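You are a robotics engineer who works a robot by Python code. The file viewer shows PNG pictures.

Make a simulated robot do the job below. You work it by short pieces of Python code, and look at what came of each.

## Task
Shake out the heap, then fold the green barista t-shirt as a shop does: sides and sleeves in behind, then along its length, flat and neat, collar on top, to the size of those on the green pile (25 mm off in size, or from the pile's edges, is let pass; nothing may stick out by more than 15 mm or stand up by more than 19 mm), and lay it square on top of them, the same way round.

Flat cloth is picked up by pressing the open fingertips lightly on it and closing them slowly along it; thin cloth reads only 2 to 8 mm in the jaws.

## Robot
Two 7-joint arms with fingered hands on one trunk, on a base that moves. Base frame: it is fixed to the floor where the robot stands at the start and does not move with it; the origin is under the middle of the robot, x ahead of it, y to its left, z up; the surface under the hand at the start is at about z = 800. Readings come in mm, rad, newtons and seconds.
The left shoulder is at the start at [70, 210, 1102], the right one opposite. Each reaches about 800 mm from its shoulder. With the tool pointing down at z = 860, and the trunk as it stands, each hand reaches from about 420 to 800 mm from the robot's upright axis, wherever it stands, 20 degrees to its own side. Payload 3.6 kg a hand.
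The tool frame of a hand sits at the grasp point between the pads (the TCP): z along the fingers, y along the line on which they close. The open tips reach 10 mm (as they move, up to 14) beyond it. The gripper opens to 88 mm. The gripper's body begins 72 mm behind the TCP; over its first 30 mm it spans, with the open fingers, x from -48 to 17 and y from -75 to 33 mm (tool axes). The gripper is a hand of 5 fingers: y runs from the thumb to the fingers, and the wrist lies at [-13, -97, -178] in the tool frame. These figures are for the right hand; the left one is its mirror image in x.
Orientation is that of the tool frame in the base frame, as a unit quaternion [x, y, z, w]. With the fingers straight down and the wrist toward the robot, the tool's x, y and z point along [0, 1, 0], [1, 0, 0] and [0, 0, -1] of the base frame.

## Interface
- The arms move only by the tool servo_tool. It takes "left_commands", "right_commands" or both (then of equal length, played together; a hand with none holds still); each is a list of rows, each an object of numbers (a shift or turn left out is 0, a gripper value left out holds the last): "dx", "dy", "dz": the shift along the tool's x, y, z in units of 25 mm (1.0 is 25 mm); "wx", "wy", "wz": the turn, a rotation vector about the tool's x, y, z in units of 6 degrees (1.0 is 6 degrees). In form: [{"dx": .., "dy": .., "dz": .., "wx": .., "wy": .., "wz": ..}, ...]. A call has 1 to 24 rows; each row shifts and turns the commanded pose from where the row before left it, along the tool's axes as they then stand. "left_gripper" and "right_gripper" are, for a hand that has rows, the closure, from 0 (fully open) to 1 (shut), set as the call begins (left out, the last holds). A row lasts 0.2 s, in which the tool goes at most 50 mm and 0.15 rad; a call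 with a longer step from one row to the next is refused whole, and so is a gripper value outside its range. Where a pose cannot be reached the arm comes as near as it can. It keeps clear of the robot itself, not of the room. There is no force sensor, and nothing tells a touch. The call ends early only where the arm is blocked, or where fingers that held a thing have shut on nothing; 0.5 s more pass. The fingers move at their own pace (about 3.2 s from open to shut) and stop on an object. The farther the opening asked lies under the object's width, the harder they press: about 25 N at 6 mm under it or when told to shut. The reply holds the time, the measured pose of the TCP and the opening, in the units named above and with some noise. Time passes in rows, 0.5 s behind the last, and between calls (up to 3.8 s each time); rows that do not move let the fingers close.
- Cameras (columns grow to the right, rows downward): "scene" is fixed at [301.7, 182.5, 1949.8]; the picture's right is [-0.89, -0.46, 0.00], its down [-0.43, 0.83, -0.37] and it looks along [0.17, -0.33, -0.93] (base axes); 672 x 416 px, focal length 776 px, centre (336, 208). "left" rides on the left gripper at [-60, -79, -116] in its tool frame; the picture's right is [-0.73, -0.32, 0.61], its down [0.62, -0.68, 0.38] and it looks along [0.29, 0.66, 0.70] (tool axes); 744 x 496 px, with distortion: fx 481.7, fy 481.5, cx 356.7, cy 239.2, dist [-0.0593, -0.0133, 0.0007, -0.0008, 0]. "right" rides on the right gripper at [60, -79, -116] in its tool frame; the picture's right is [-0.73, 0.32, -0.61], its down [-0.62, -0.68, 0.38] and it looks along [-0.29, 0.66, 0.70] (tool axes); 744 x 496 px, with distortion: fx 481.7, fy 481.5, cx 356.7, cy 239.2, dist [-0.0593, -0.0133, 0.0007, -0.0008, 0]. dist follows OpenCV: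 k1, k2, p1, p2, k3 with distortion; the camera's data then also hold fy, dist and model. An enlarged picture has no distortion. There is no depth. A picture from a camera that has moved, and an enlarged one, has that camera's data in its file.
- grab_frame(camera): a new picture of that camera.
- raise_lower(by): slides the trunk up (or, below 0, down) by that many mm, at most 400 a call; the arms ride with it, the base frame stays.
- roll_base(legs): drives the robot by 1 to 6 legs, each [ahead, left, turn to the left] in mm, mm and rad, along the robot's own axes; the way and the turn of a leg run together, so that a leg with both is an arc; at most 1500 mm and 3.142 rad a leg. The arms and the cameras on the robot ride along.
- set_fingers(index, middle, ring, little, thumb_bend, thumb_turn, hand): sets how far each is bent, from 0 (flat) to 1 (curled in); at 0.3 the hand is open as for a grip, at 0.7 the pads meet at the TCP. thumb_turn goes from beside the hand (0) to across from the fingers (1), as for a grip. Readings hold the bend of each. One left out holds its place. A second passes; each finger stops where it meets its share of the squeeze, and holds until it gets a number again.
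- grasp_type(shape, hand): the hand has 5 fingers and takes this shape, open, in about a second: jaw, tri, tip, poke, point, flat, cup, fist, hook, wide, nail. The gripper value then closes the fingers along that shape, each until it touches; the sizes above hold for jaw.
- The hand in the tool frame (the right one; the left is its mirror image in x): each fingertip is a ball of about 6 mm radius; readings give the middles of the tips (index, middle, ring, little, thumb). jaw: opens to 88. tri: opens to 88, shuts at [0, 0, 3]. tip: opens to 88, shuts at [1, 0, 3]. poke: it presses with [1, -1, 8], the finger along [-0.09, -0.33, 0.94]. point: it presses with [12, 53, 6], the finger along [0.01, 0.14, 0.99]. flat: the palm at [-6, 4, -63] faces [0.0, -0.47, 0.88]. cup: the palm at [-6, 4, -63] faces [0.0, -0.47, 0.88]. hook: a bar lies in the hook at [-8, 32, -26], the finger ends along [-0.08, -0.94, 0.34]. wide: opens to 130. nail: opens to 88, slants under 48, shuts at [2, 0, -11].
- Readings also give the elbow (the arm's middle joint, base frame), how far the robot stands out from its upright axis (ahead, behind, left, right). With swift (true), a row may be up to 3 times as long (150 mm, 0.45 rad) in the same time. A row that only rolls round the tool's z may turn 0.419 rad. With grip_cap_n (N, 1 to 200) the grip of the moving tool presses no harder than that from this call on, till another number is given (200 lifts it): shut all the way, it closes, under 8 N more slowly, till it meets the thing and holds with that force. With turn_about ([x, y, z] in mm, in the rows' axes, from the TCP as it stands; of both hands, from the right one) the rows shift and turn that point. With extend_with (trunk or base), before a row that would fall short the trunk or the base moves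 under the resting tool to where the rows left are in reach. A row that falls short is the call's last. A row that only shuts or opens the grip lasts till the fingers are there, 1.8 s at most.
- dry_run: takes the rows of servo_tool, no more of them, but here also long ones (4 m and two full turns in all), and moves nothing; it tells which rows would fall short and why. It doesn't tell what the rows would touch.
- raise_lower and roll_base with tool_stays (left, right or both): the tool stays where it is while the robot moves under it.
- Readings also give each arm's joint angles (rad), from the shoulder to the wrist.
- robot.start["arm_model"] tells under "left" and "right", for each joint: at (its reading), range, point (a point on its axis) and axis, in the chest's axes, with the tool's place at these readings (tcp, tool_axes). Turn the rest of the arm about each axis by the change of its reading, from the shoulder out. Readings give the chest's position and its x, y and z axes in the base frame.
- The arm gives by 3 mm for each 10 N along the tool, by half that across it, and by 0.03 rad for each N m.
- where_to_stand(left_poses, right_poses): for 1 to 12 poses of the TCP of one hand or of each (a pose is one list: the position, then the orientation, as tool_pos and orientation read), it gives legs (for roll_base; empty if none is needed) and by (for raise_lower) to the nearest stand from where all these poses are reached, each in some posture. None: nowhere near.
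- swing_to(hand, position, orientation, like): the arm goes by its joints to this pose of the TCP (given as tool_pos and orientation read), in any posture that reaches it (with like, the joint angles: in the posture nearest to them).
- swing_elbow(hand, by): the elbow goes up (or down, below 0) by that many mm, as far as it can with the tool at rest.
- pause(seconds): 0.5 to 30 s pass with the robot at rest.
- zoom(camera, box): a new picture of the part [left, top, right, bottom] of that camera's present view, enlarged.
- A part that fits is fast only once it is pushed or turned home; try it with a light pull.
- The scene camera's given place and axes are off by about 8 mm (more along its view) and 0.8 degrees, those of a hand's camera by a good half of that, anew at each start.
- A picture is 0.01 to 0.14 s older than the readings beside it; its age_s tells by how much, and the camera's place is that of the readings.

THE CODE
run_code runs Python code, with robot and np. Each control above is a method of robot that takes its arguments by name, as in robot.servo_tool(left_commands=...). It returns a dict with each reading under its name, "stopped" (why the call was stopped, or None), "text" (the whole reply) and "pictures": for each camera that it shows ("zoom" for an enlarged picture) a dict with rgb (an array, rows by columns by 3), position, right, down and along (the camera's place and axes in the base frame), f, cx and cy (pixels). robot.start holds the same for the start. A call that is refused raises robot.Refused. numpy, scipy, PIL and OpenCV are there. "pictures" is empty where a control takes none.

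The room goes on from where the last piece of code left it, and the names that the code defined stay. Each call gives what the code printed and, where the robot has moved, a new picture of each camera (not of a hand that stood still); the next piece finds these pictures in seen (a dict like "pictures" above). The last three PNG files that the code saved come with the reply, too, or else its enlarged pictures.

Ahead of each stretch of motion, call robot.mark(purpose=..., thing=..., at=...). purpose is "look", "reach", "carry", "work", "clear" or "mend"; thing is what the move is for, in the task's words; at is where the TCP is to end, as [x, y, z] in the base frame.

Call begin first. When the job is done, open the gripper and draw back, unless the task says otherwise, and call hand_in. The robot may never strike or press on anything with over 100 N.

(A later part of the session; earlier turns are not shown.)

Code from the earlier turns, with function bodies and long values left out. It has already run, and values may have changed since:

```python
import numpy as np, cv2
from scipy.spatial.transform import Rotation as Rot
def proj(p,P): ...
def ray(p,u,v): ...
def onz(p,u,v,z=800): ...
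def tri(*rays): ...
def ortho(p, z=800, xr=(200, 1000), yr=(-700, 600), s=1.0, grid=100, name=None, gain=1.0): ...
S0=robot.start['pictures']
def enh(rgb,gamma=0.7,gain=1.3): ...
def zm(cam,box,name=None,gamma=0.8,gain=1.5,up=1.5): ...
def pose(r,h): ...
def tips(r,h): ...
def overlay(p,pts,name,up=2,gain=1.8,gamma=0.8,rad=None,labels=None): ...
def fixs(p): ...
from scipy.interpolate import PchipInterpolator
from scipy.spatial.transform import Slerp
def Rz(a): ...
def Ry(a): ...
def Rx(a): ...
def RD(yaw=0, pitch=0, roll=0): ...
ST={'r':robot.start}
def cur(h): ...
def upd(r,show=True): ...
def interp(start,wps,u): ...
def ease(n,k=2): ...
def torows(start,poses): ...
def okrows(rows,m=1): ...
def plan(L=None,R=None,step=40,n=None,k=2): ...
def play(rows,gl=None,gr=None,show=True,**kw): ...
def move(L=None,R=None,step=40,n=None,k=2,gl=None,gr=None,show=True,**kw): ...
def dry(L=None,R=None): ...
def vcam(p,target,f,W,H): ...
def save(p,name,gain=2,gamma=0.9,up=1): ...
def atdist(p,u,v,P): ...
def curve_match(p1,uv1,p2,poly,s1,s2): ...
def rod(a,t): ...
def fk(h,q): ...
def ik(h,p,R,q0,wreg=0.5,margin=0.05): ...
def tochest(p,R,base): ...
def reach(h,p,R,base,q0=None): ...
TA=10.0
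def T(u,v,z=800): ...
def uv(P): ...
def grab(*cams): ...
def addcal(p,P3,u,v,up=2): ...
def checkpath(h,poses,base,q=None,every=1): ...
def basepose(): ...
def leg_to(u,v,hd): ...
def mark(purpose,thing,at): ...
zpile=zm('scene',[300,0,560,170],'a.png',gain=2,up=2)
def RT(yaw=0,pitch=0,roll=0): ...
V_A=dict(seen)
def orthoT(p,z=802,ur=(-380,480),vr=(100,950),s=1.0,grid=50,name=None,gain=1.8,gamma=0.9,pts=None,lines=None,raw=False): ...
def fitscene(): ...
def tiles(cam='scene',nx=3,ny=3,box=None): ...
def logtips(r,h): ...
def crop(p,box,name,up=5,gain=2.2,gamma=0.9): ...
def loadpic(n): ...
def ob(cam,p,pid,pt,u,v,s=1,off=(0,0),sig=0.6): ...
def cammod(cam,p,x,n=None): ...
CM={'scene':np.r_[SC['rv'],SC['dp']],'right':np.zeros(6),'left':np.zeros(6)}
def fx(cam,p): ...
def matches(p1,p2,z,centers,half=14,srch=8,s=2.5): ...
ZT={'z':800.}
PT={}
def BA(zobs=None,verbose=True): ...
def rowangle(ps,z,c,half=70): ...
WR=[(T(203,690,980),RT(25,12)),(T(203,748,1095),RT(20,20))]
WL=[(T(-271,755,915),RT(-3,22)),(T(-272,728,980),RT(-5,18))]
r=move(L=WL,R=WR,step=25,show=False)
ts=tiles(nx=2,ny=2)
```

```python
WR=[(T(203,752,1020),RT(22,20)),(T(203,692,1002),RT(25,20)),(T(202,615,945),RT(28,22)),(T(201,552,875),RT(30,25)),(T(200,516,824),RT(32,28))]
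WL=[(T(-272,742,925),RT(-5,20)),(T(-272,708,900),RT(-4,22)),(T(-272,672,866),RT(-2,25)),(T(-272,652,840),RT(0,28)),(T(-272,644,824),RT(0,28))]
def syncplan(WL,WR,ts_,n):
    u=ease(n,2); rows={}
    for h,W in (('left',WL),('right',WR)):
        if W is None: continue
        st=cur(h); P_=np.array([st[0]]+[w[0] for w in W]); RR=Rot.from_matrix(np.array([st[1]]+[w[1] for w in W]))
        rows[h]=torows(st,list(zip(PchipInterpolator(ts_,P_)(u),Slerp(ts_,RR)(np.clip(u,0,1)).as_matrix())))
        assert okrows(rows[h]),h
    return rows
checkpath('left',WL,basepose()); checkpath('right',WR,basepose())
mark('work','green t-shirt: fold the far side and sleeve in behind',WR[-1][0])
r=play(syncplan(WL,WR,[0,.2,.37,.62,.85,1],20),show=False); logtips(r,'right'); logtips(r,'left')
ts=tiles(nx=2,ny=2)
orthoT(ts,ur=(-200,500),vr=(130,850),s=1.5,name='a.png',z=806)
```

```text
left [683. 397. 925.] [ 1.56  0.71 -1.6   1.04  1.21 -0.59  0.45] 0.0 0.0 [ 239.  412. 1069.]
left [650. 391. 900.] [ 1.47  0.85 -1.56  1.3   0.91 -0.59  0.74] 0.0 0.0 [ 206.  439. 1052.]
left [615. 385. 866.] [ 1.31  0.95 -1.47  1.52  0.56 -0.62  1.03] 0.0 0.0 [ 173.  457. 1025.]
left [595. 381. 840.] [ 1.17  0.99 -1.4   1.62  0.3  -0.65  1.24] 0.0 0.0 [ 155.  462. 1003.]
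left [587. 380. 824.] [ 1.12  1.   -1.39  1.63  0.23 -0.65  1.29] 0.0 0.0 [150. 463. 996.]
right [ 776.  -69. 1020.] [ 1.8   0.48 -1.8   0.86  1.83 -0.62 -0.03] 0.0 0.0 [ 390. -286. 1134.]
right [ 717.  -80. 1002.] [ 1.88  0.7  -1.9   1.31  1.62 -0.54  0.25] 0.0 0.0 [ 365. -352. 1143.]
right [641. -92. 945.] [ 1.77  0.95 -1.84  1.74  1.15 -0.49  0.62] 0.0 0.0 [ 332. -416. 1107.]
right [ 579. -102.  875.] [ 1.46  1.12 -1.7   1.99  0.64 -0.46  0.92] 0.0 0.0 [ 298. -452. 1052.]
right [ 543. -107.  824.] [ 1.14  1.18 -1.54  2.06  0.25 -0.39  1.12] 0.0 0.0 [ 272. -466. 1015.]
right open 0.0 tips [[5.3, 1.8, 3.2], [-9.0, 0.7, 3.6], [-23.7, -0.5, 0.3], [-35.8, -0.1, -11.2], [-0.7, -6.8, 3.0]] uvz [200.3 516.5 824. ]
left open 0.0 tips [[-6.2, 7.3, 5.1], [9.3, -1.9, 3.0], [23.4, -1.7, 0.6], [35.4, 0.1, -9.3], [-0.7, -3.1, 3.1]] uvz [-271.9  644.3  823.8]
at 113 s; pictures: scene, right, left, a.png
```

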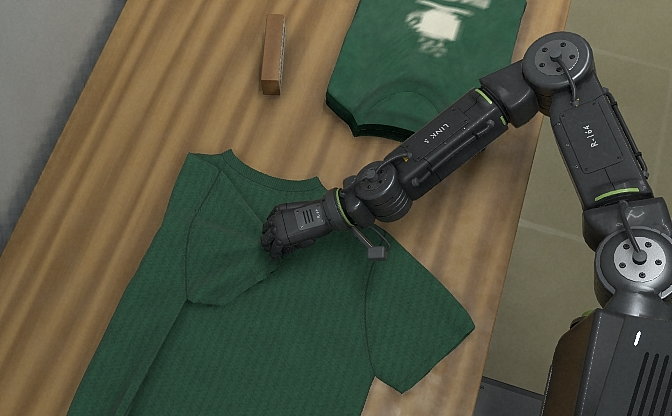

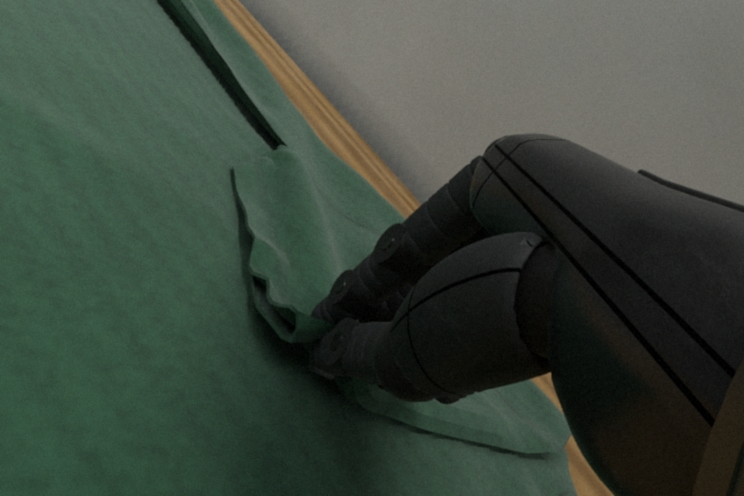

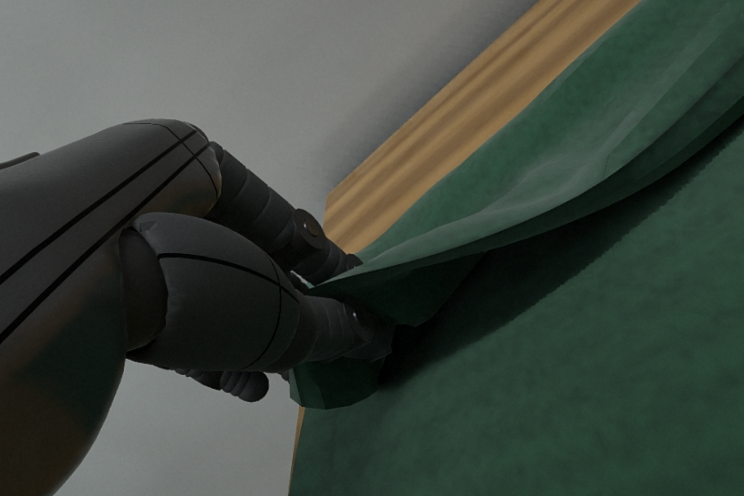

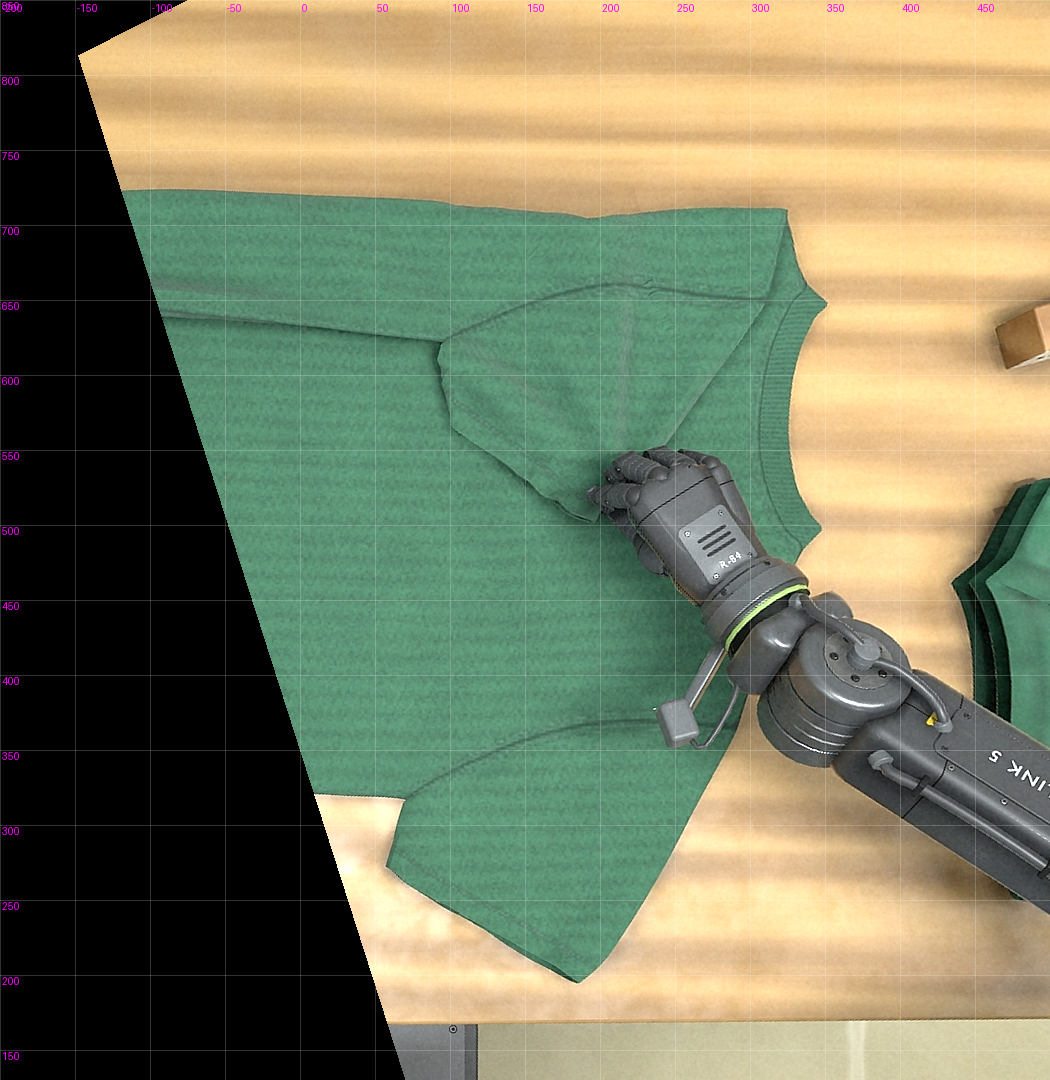

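```python
V_F=dict(seen); rF=ST['r']
orthoT(seen['left'],810,(-380,0),(540,860),s=3,name='a.png',gain=2.8,grid=20)
orthoT(fx('right',seen['right']),808,(-300,400),(400,860),s=1.6,name='b.png',gain=2.8,grid=50)
overlay(seen['left'],tips(rF,'left'),'c.png',rad=6,up=1.6,gain=3)
```

```text
at 113 s; pictures: a.png, b.png, c.png
```

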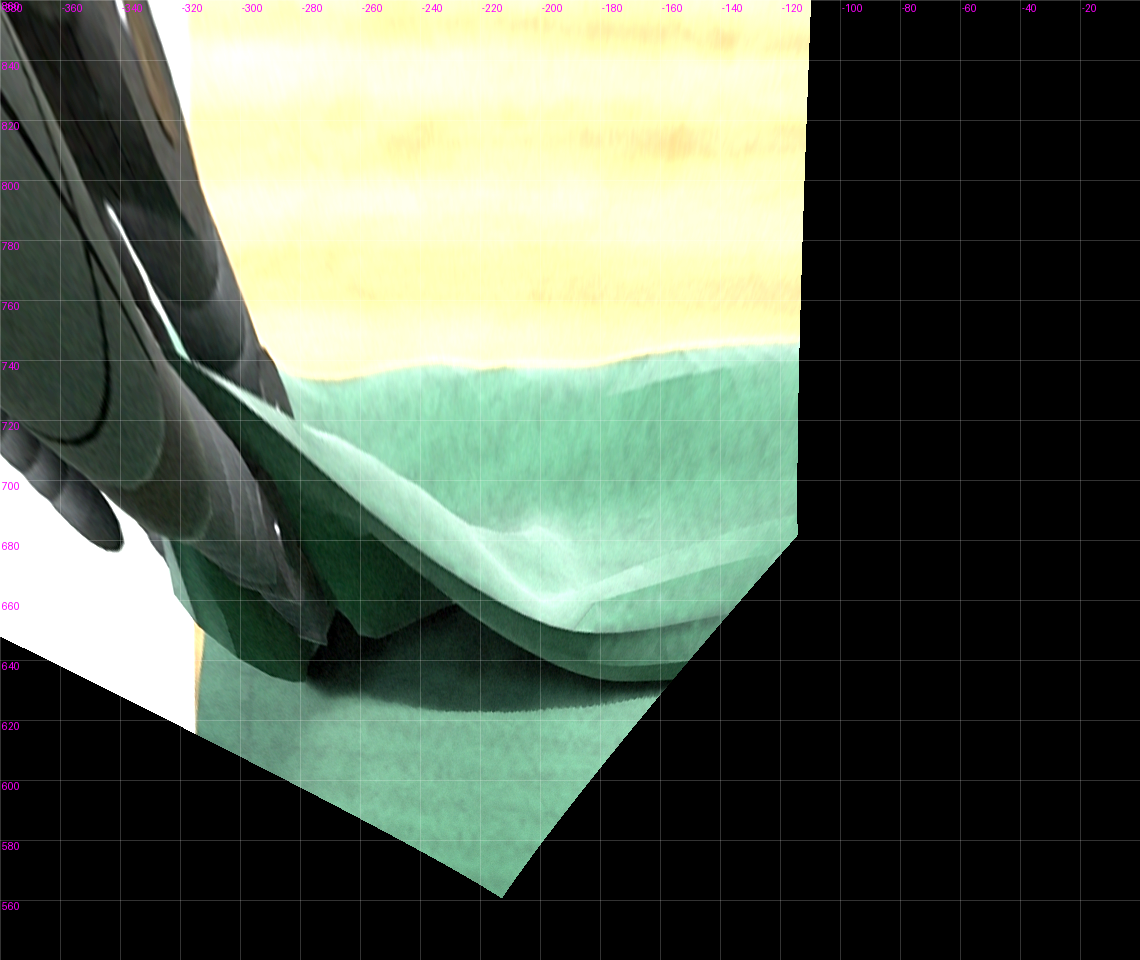

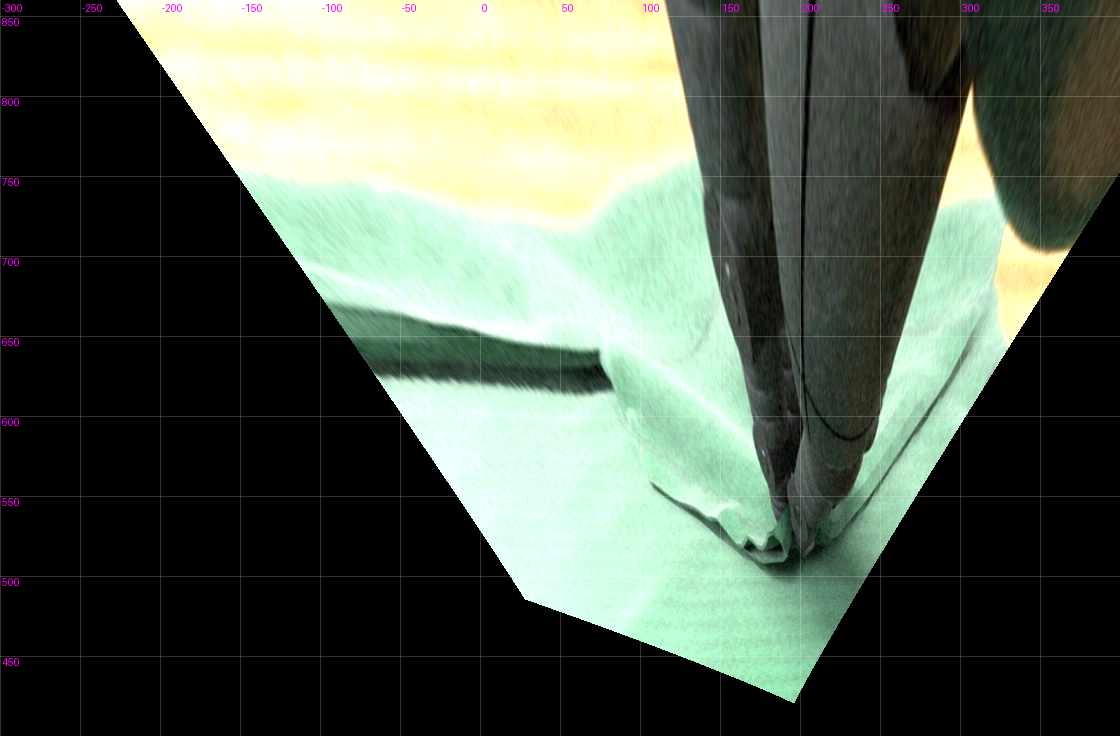

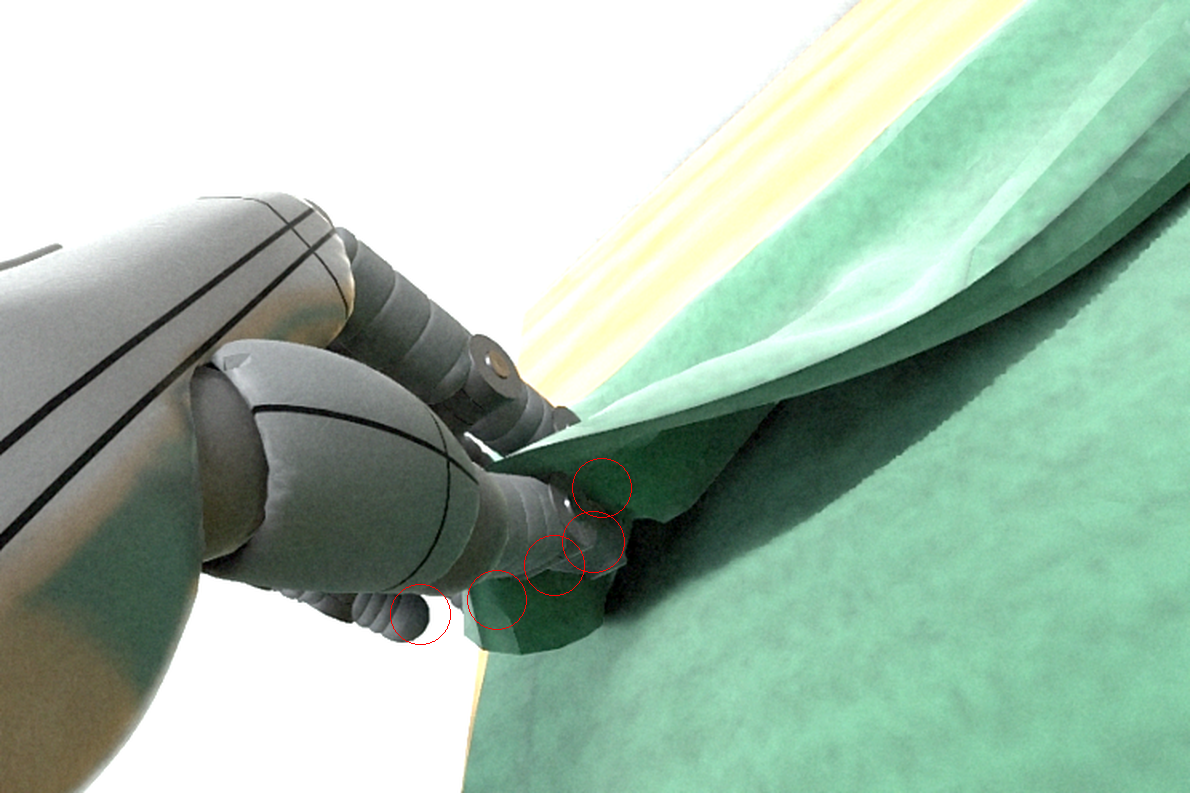

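```python
WR=[(T(201,515,825),RT(32,22)),(T(212,497,825),RT(32,10)),(T(226,475,826),RT(32,4)),(T(232,455,870),RT(25,0))]
WL=[(T(-272,642,826),RT(0,22)),(T(-272,620,826),RT(0,10)),(T(-272,590,827),RT(0,4)),(T(-274,565,870),RT(-5,0))]
rows=syncplan(WL,WR,[0,.2,.45,.7,1],12)
for h in rows: rows[h]=[{}]*2+rows[h]
mark('clear','green t-shirt (let go of the far flap)',WR[-1][0])
r=play(rows,gl=0.72,gr=0.72,show=False); logtips(r,'right'); logtips(r,'left')
ts=tiles(nx=2,ny=2)
orthoT(ts,ur=(-200,500),vr=(130,850),s=1.5,name='a.png',z=806)
```

```text
right open 25.5 tips [[5.4, 18.3, 3.4], [-9.3, 19.2, 2.8], [-22.7, 18.4, -0.5], [-35.5, 19.3, -9.8], [0.0, -18.9, 1.9]] uvz [232.2 454.2 870.1]
left open 24.2 tips [[-5.1, 18.1, 2.9], [9.5, 19.3, 3.3], [22.9, 19.2, 1.0], [35.3, 20.0, -10.2], [0.7, -19.8, 2.5]] uvz [-274.3  564.5  870.3]
at 117 s; pictures: scene, right, left, a.png
```

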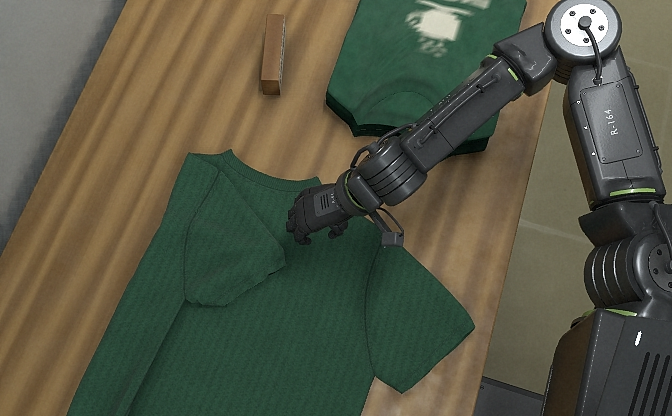

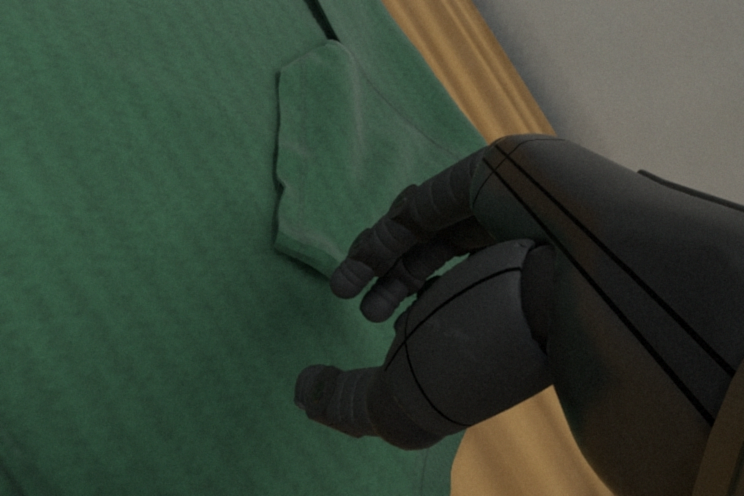

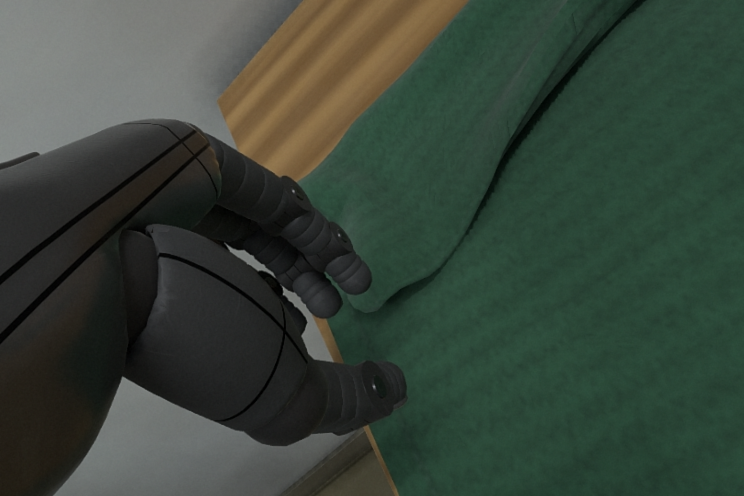

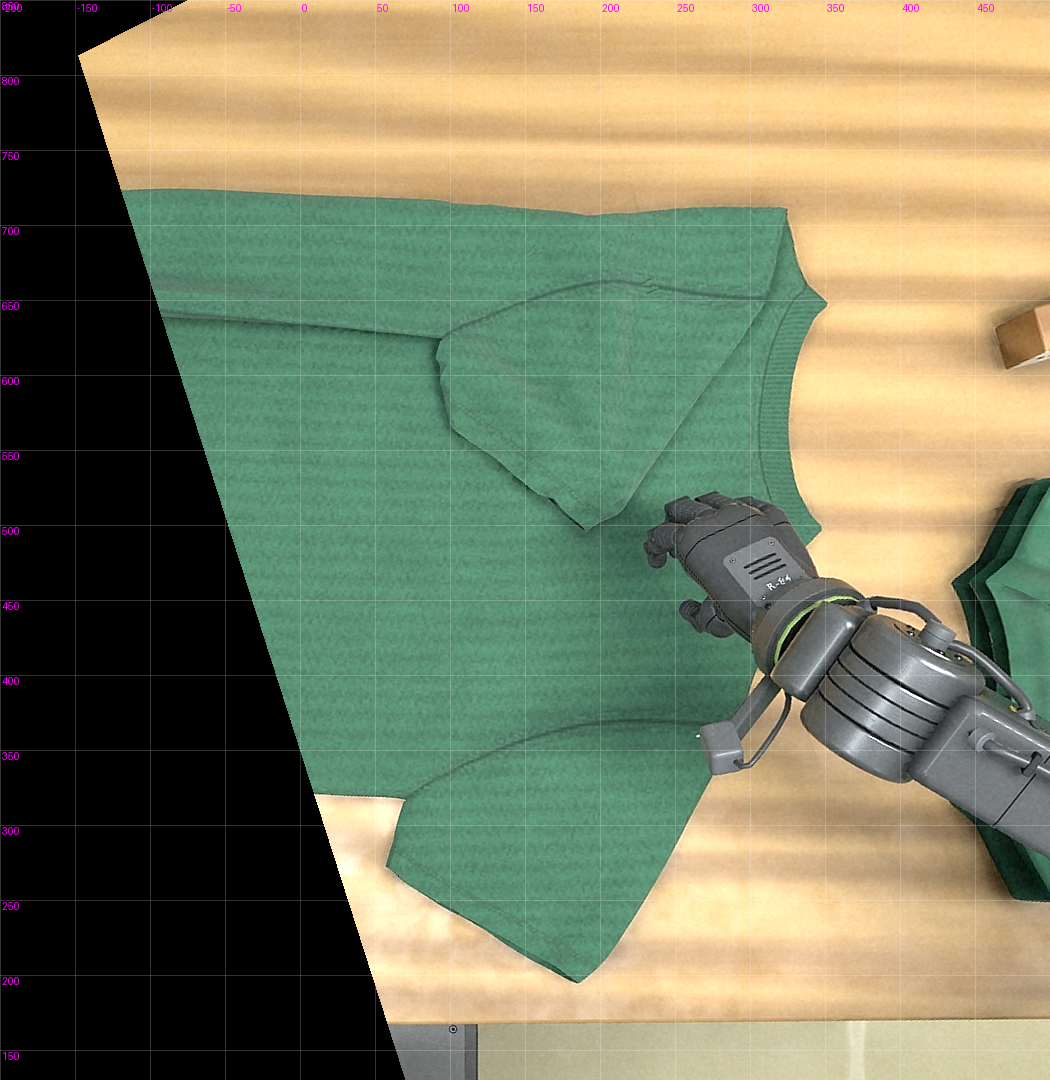

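```python
V_G=grab(); rG=ST['r']
zG=zm('left',[250,200,450,440]); overlay(zG,tips(rG,'left'),'a.png',rad=6,up=1.6,gain=3)
print(proj(zG,tips(rG,'left'))*1.6)
crop(S0['left'],(220,160,380,290),'b.png',up=6,gain=3)
print((proj(S0['left'],tips(robot.start,'left'))-[220,160])*6)
orthoT(V_G['left'],806,(-380,0),(440,860),s=2.4,name='c.png',gain=2.8,grid=20)
```

```text
[[621.63726354 266.20298104]
 [519.78901679 341.75430259]
 [417.4423459  409.4507531 ]
 [259.71427018 443.33234309]
 [711.63467527 623.84853801]]
[[ 658.69894817  358.52994026]
 [ 531.04671483  489.080618  ]
 [ 329.71361659  614.33804709]
 [  18.80944621  670.98921164]
 [1240.50875449 1973.81731283]]
at 117 s; pictures: a.png, b.png, c.png
```

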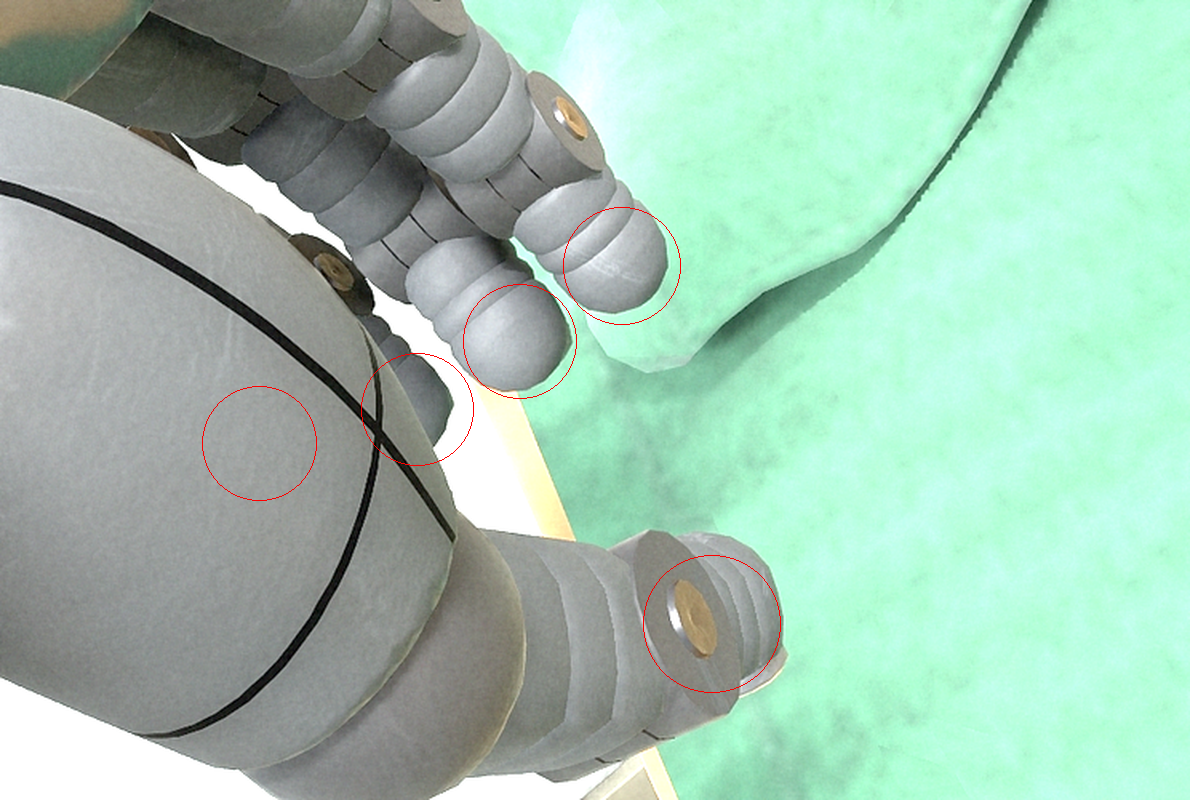

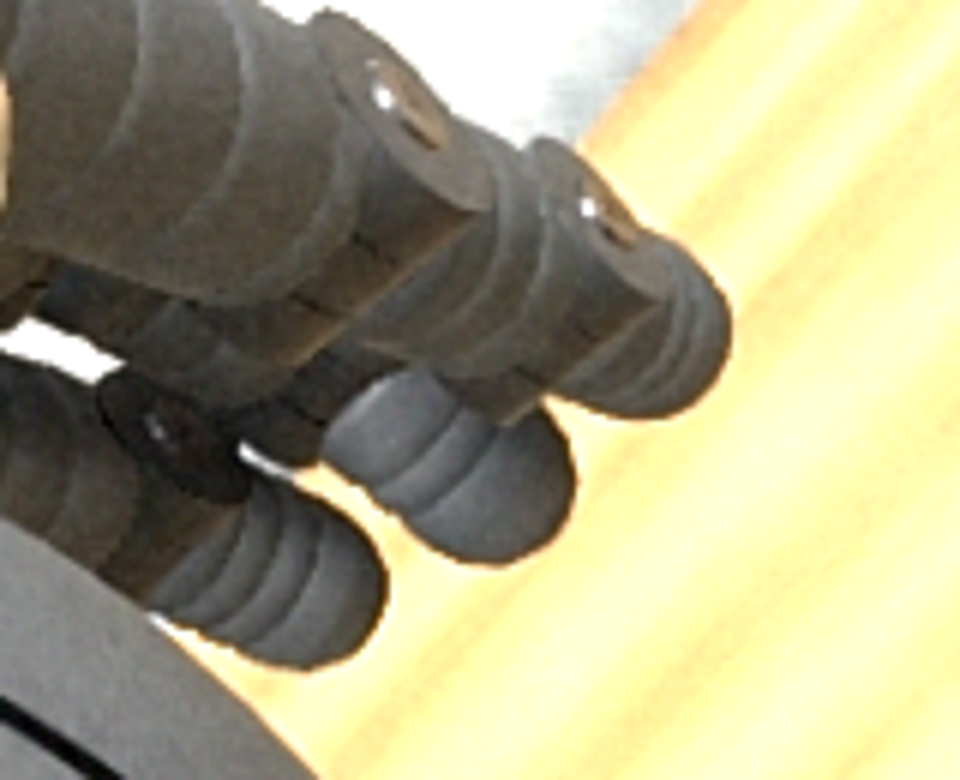

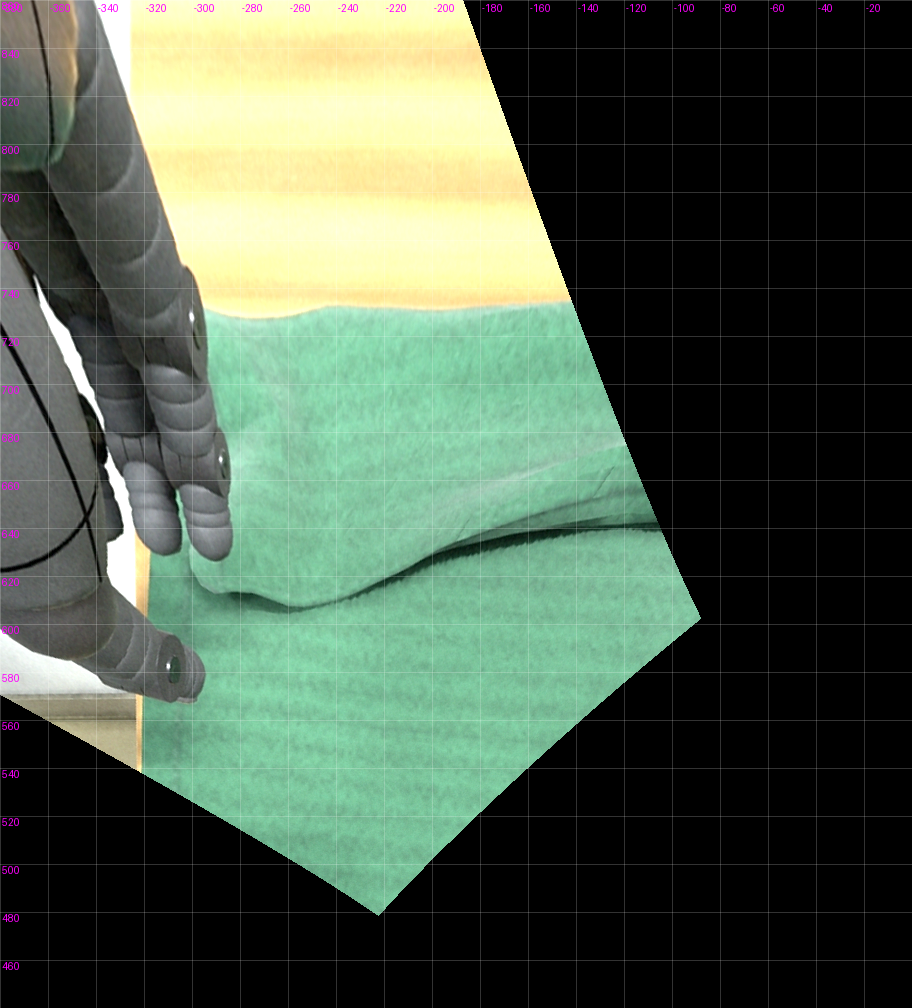

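```python
tG=tips(rG,'left'); t0l=tips(robot.start,'left')
for i,(u,v) in enumerate([(609,256),(513,333)]): ob('left',zG,None,tG[i],u,v,1.6,sig=3)
for i,(u,v) in enumerate([(645,333),(492,482),(303,585)]): ob('left',S0['left'],None,t0l[i],u,v,6,(220,160),sig=1.2)
ob('left',V_A['left'],'lA','Sbtab',339,152); ob('left',V_G['left'],'lG','Sbtab',218,102)
BA(verbose=False); print(CM,ZT,uv(PT['Sbtab']))
b2=(*T(25,-190,0)[:2],TA,1072)
for nm,h,p_,R_ in [('r grasp','right',T(194,227,811),RT(45)),('l grasp','left',T(-292,370,811),RT(0))]:
    q,e1,e2,el=reach(h,p_,R_,b2,np.array(ST['r'][h+'_joint angles'])); print(nm,q.round(2),round(e1,1),round(e2,1),uv(el).round())
mark('reach','green t-shirt (near sleeve and near hem corner)',T(194,227,850))
r=upd(robot.roll_base(legs=[leg_to(25,-190,TA)]),show=False)
r=move(L=[(T(-285,335,885),RT(-5))],R=[(T(196,225,850),RT(45))],step=25,gl=0.53,gr=0.53); logtips(r,'right'); logtips(r,'left')
```

```text
{'scene': array([-0.00445404,  0.00506859,  0.00730688, -8.31056092,  1.87672399,  3.63893445]), 'right': array([ 0.00108886,  0.00068602, -0.00022575,  1.3238464 , -0.01192587, -1.9356878 ]), 'left': array([-0.00401715, -0.0005589 ,  0.00027668,  1.30047788,  0.60273187,  2.29801849])} {'z': np.float64(800.1890996338664)} [-327.72957913  914.33396711  800.20650649]
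r grasp [ 1.8   1.15 -2.15  2.28  1.06 -0.64  0.55] 0.0 0.0 [ 505.   24. 1091.]
l grasp [ 1.41  1.15 -1.63  1.78  0.98 -0.9   0.86] 0.0 0.0 [-454.   28. 1046.]
t 120.5 stopped None
  left [281.6, 339.7, 883.9] [0.675, 0.738, 0.0, 0.003] open 38.5 elbow [-86.0, 464.0, 1069.0] q [1.532, 1.267, -1.56, 1.965, 1.134, -1.033, 0.735]
  right [256.5, -153.5, 849.5] [0.301, 0.954, -0.001, 0.0] open 40.5 elbow [96.0, -501.0, 1100.0] q [1.878, 1.204, -2.086, 2.313, 1.222, -0.728, 0.454]
  base [-186.6, -55.7, 0.169] chest [-184.5, -54.7, 1072.8]
right open 40.5 tips [[5.6, 26.5, 3.5], [-9.9, 26.9, 3.5], [-22.9, 27.0, 0.0], [-35.5, 28.0, -10.4], [0.7, -26.7, 2.4]] uvz [195.7 225.9 849.5]
left open 38.5 tips [[-5.1, 26.1, 2.8], [9.4, 26.6, 2.7], [22.9, 26.8, 1.1], [34.8, 28.4, -10.2], [0.6, -27.1, 3.3]] uvz [-285.6  336.3  883.9]
at 120 s; pictures: scene, right, left
```

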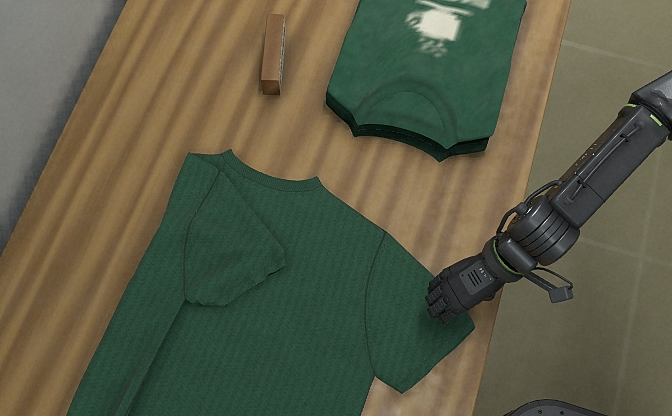

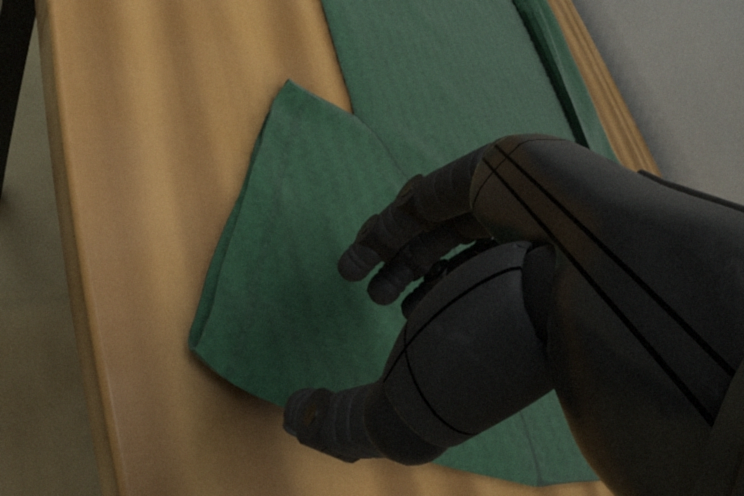

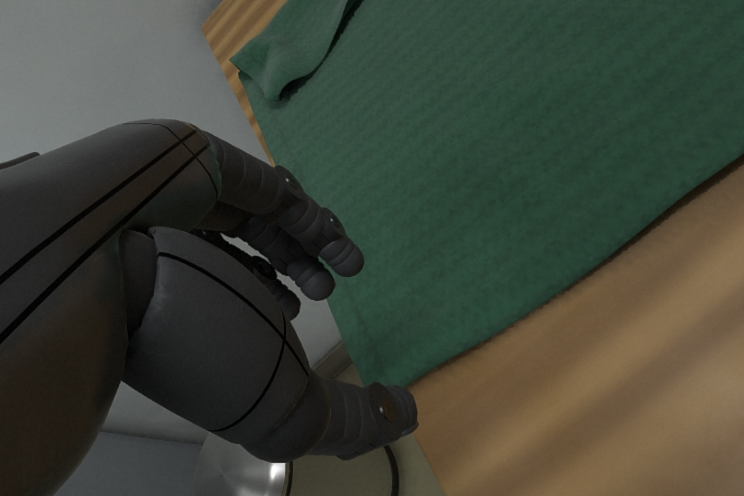

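```python
V_H=grab(); rH=ST['r']
orthoT(fx('left',V_H['left']),804,(-400,0),(250,780),s=2,name='a.png',gain=2.6,grid=20)
orthoT(fx('right',V_H['right']),804,(-50,350),(140,460),s=3,name='b.png',gain=2.4,grid=20)
zH=zm('left',[200,20,400,130],'c.png',gain=3,up=1.6)
```

```text
at 120 s; pictures: a.png, b.png, c.png
```

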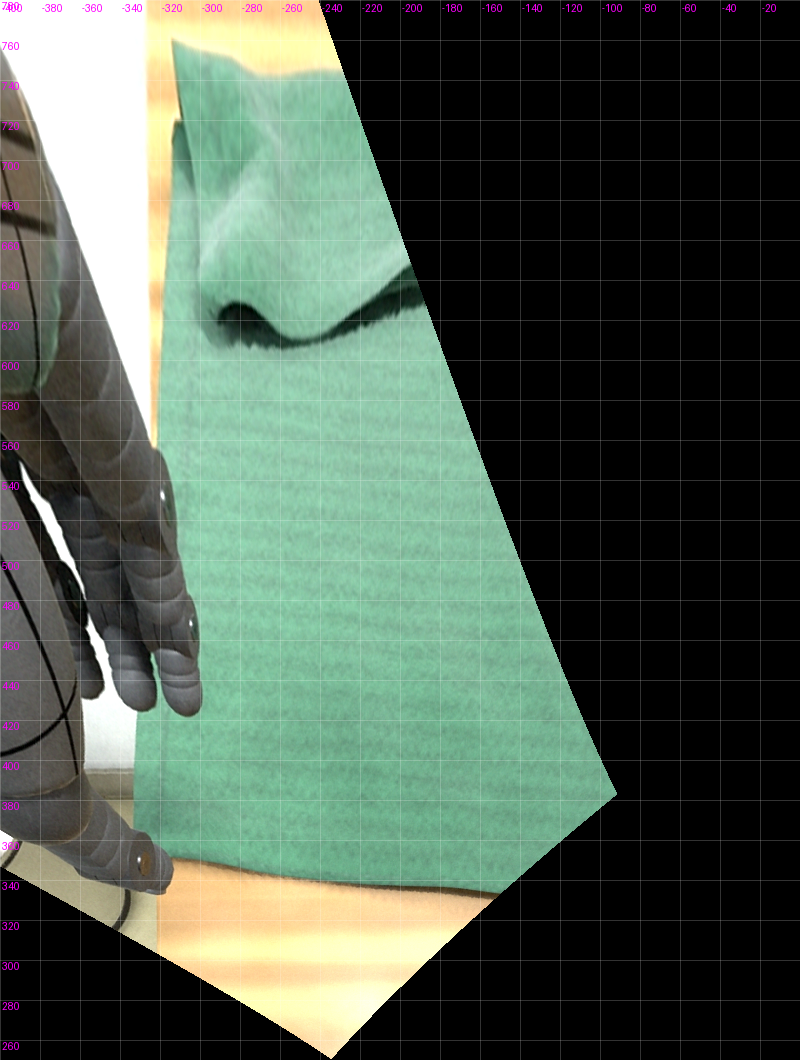

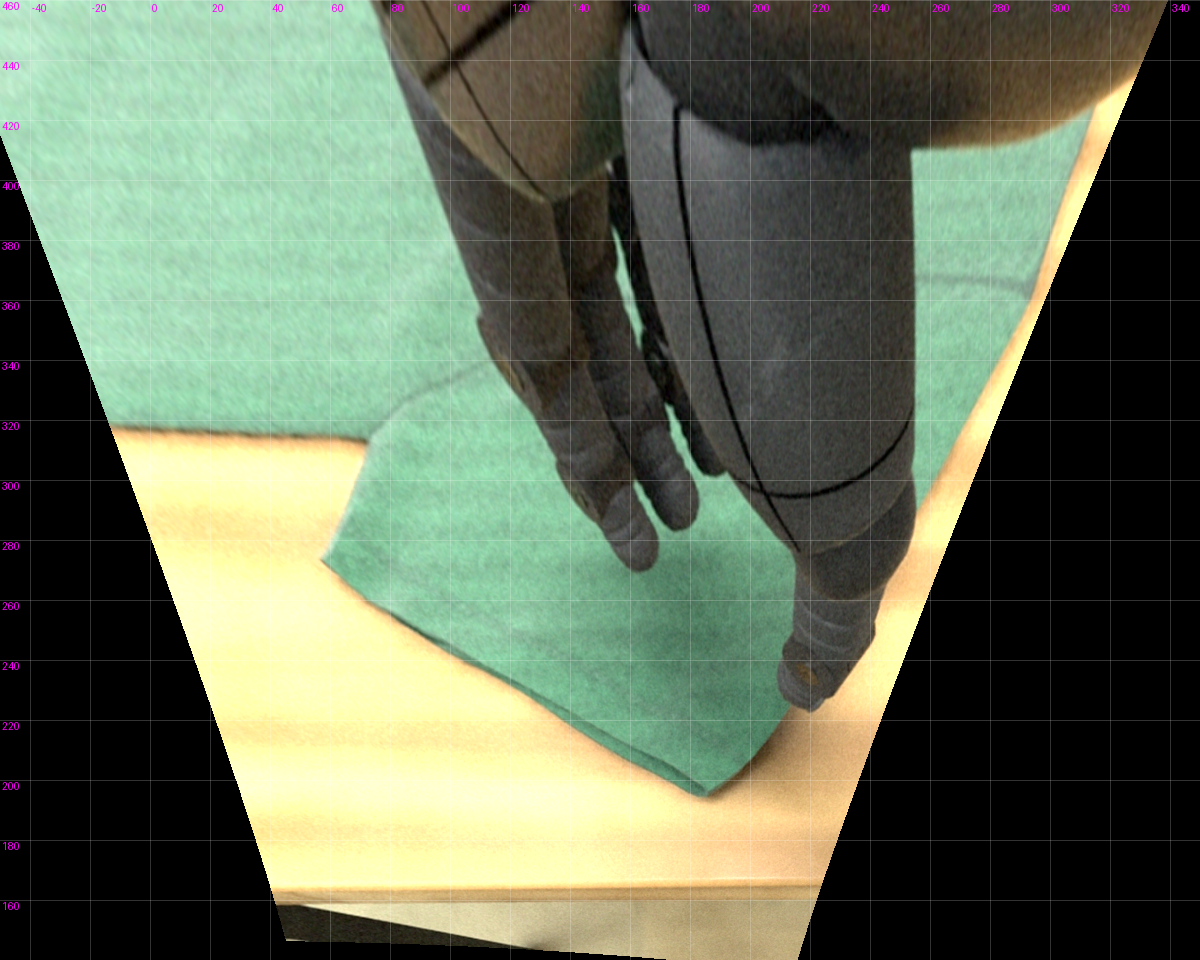

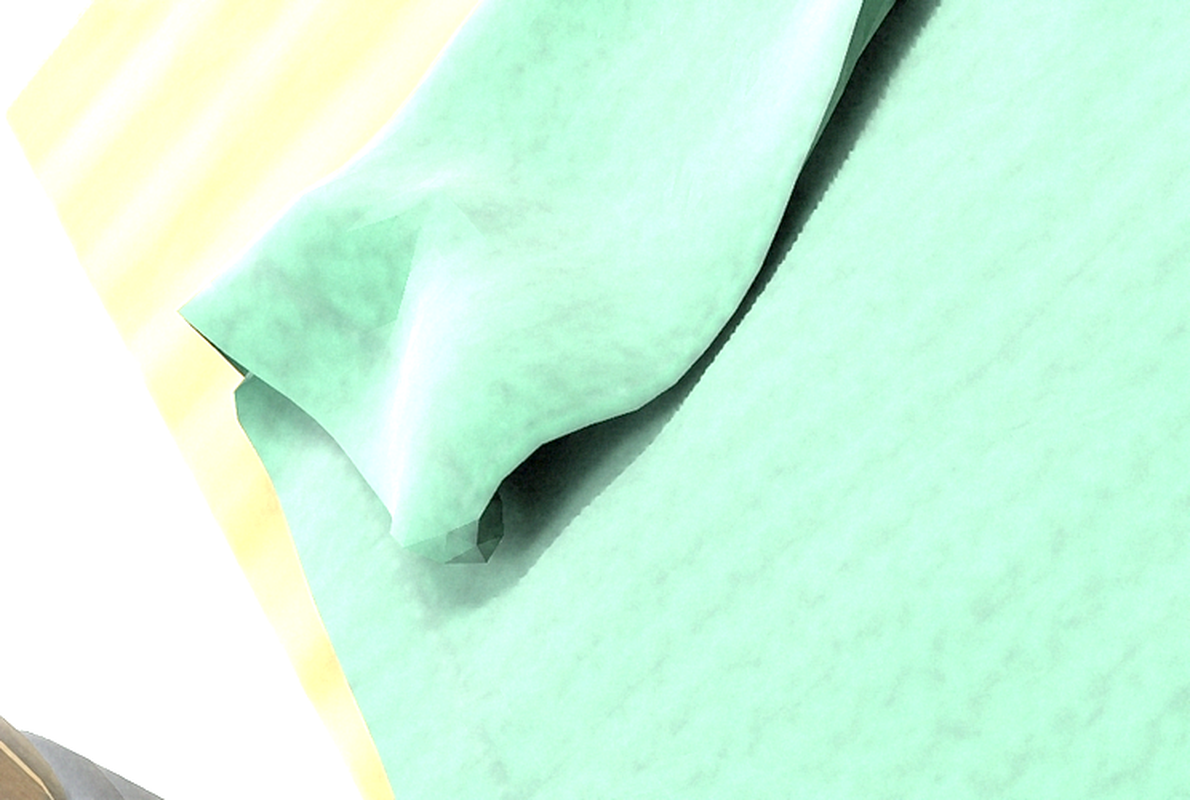

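```python
gR=T(194.5,226.5,810.4); gL=T(-297,366,810.6)
mark('reach','green t-shirt (near sleeve and near hem corner)',gR)
r=move(L=[(T(-295,362,835),RT(-3,0)),(gL,RT(-3,0))],R=[(T(195,226,825),RT(45,1)),(gR,RT(45,1.5))],n=6,show=False)
for h in ('left','right'): logtips(r,h); print(uv(tips(r,h)).round(1))
def closefrom(h,dist,n,z=None):
    p,R=cur(h); d=R[:,1].copy(); d[2]=0; d/=np.linalg.norm(d)
    p1=p.copy()
    if z is not None: p1[2]=z
    return torows((p,R),[(p1+d*dist*(i+1)/n,R) for i in range(n)])
rows={'left':closefrom('left',20,6)+[{}]*2,'right':closefrom('right',20,6)+[{}]*2}
r=play(rows,gl=1.0,gr=1.0,show=False)
for h in ('left','right'): logtips(r,h); print(uv(tips(r,h)).round(1))
```

```text
left open 39.8 tips [[-5.1, 26.1, 2.8], [10.0, 25.6, 3.8], [22.9, 26.8, 1.1], [34.8, 28.4, -10.2], [0.6, -27.1, 3.3]] uvz [-296.5  364.9  812. ]
[[-290.   390.7  809.2]
 [-305.1  391.   808.2]
 [-318.   392.9  810.9]
 [-329.7  395.2  822.2]
 [-298.6  337.9  808.7]]
right open 40.8 tips [[5.3, 27.6, 3.4], [-9.0, 25.9, 3.4], [-22.9, 27.0, 0.0], [-35.5, 28.0, -10.4], [0.7, -26.7, 2.4]] uvz [194.7 226.5 810.9]
[[171.4 242.4 808.3]
 [182.7 251.3 808.3]
 [191.8 261.8 811.7]
 [200.2 271.2 822.2]
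 [213.  207.2 807.7]]
left open 0.0 tips [[-5.4, 3.1, 4.1], [6.9, 2.0, 4.5], [23.6, 0.0, 1.4], [35.1, 1.3, -11.3], [0.6, -9.8, 3.7]] uvz [-295.9  384.8  812.6]
[[-290.3  387.6  808.5]
 [-302.7  387.2  808.1]
 [-319.4  386.1  811.2]
 [-330.8  388.   824. ]
 [-297.   375.1  808.9]]
right open 0.0 tips [[5.3, 1.2, 3.2], [-9.0, 2.2, 4.0], [-23.3, -1.5, 1.3], [-35.6, -0.6, -9.4], [-0.7, -11.3, 4.5]] uvz [180.4 241.3 812.2]
[[175.8 238.5 809. ]
 [185.2 249.3 808.3]
 [198.  256.8 810.9]
 [206.2 265.8 821.7]
 [188.8 233.9 807.4]]
at 126 s; pictures: scene, right, left
```

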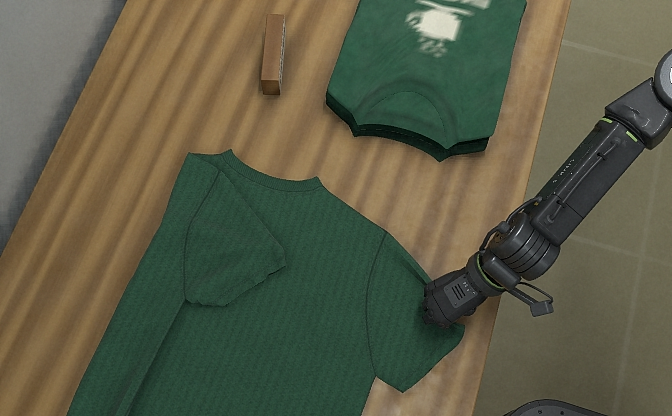

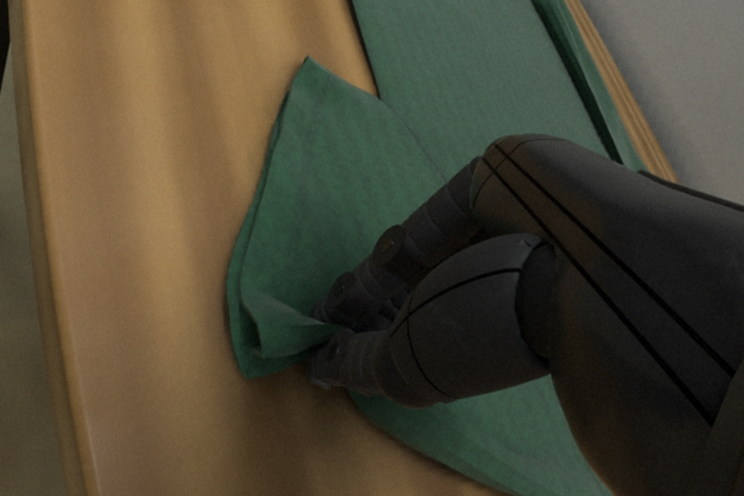

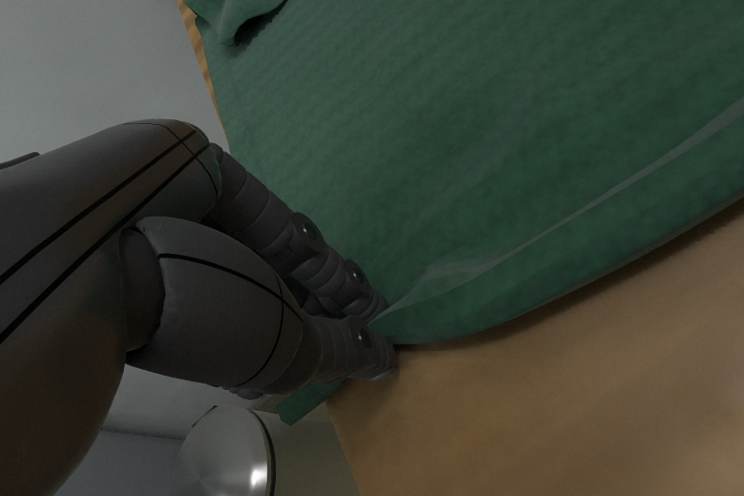

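```python
WR=[(T(182,262,860),RT(40,2)),(T(184,312,927),RT(27,5)),(T(186,385,985),RT(10,8))]
WL=[(T(-295,392,832),RT(-2,0)),(T(-294,400,848),RT(-1,0)),(T(-293,410,858),RT(0,0))]
checkpath('right',WR,basepose())
b3=(*T(25,-85,0)[:2],TA,1072)
WR2=[(T(189,560,935),RT(-12,4)),(T(191,612,872),RT(-25,0)),(T(192,634,833),RT(-32,-3))]
checkpath('right',WR2,b3,np.array([2.1,0.9,-2,1.6,1.3,-.9,1.0]))
mark('work','green t-shirt: fold the near side and sleeve in behind',WR[-1][0])
r=play(syncplan(WL,WR,[0,.25,.6,1],11),show=False); logtips(r,'right'); logtips(r,'left')
```

```text
right [ 290. -134.  860.] [ 1.87  1.09 -2.06  2.21  1.18 -0.7   0.59] 0.0 0.0 [ 118. -479. 1109.]
right [ 339. -127.  927.] [ 1.97  1.02 -1.97  2.11  1.22 -0.84  0.79] 0.0 0.0 [ 128. -464. 1135.]
right [ 411. -116.  985.] [ 2.02  0.83 -1.92  1.87  1.21 -0.98  1.02] 0.0 0.0 [ 155. -422. 1164.]
right [584. -89. 935.] [ 1.96  0.56 -2.05  1.53  1.21 -1.06  1.33] 0.0 0.0 [ 303. -327. 1164.]
right [636. -82. 872.] [ 1.76  0.34 -2.04  1.09  1.28 -1.07  1.34] 0.0 0.0 [ 327. -260. 1116.]
right [658. -79. 833.] [ 1.62  0.19 -2.01  0.74  1.35 -1.08  1.27] 0.0 0.0 [ 331. -212. 1076.]
right open 0.0 tips [[5.4, 1.7, 3.2], [-7.8, 3.3, 3.3], [-22.5, -1.6, 1.1], [-35.6, -0.6, -9.4], [-1.6, -9.0, 4.2]] uvz [186.  386.  982.1]
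left open 0.0 tips [[-4.5, 5.5, 4.3], [10.7, 2.8, 4.8], [23.5, 0.0, 1.4], [35.1, 1.3, -11.3], [-0.1, -8.0, 4.0]] uvz [-292.8  410.   856.4]
at 129 s; pictures: scene, right, left
```

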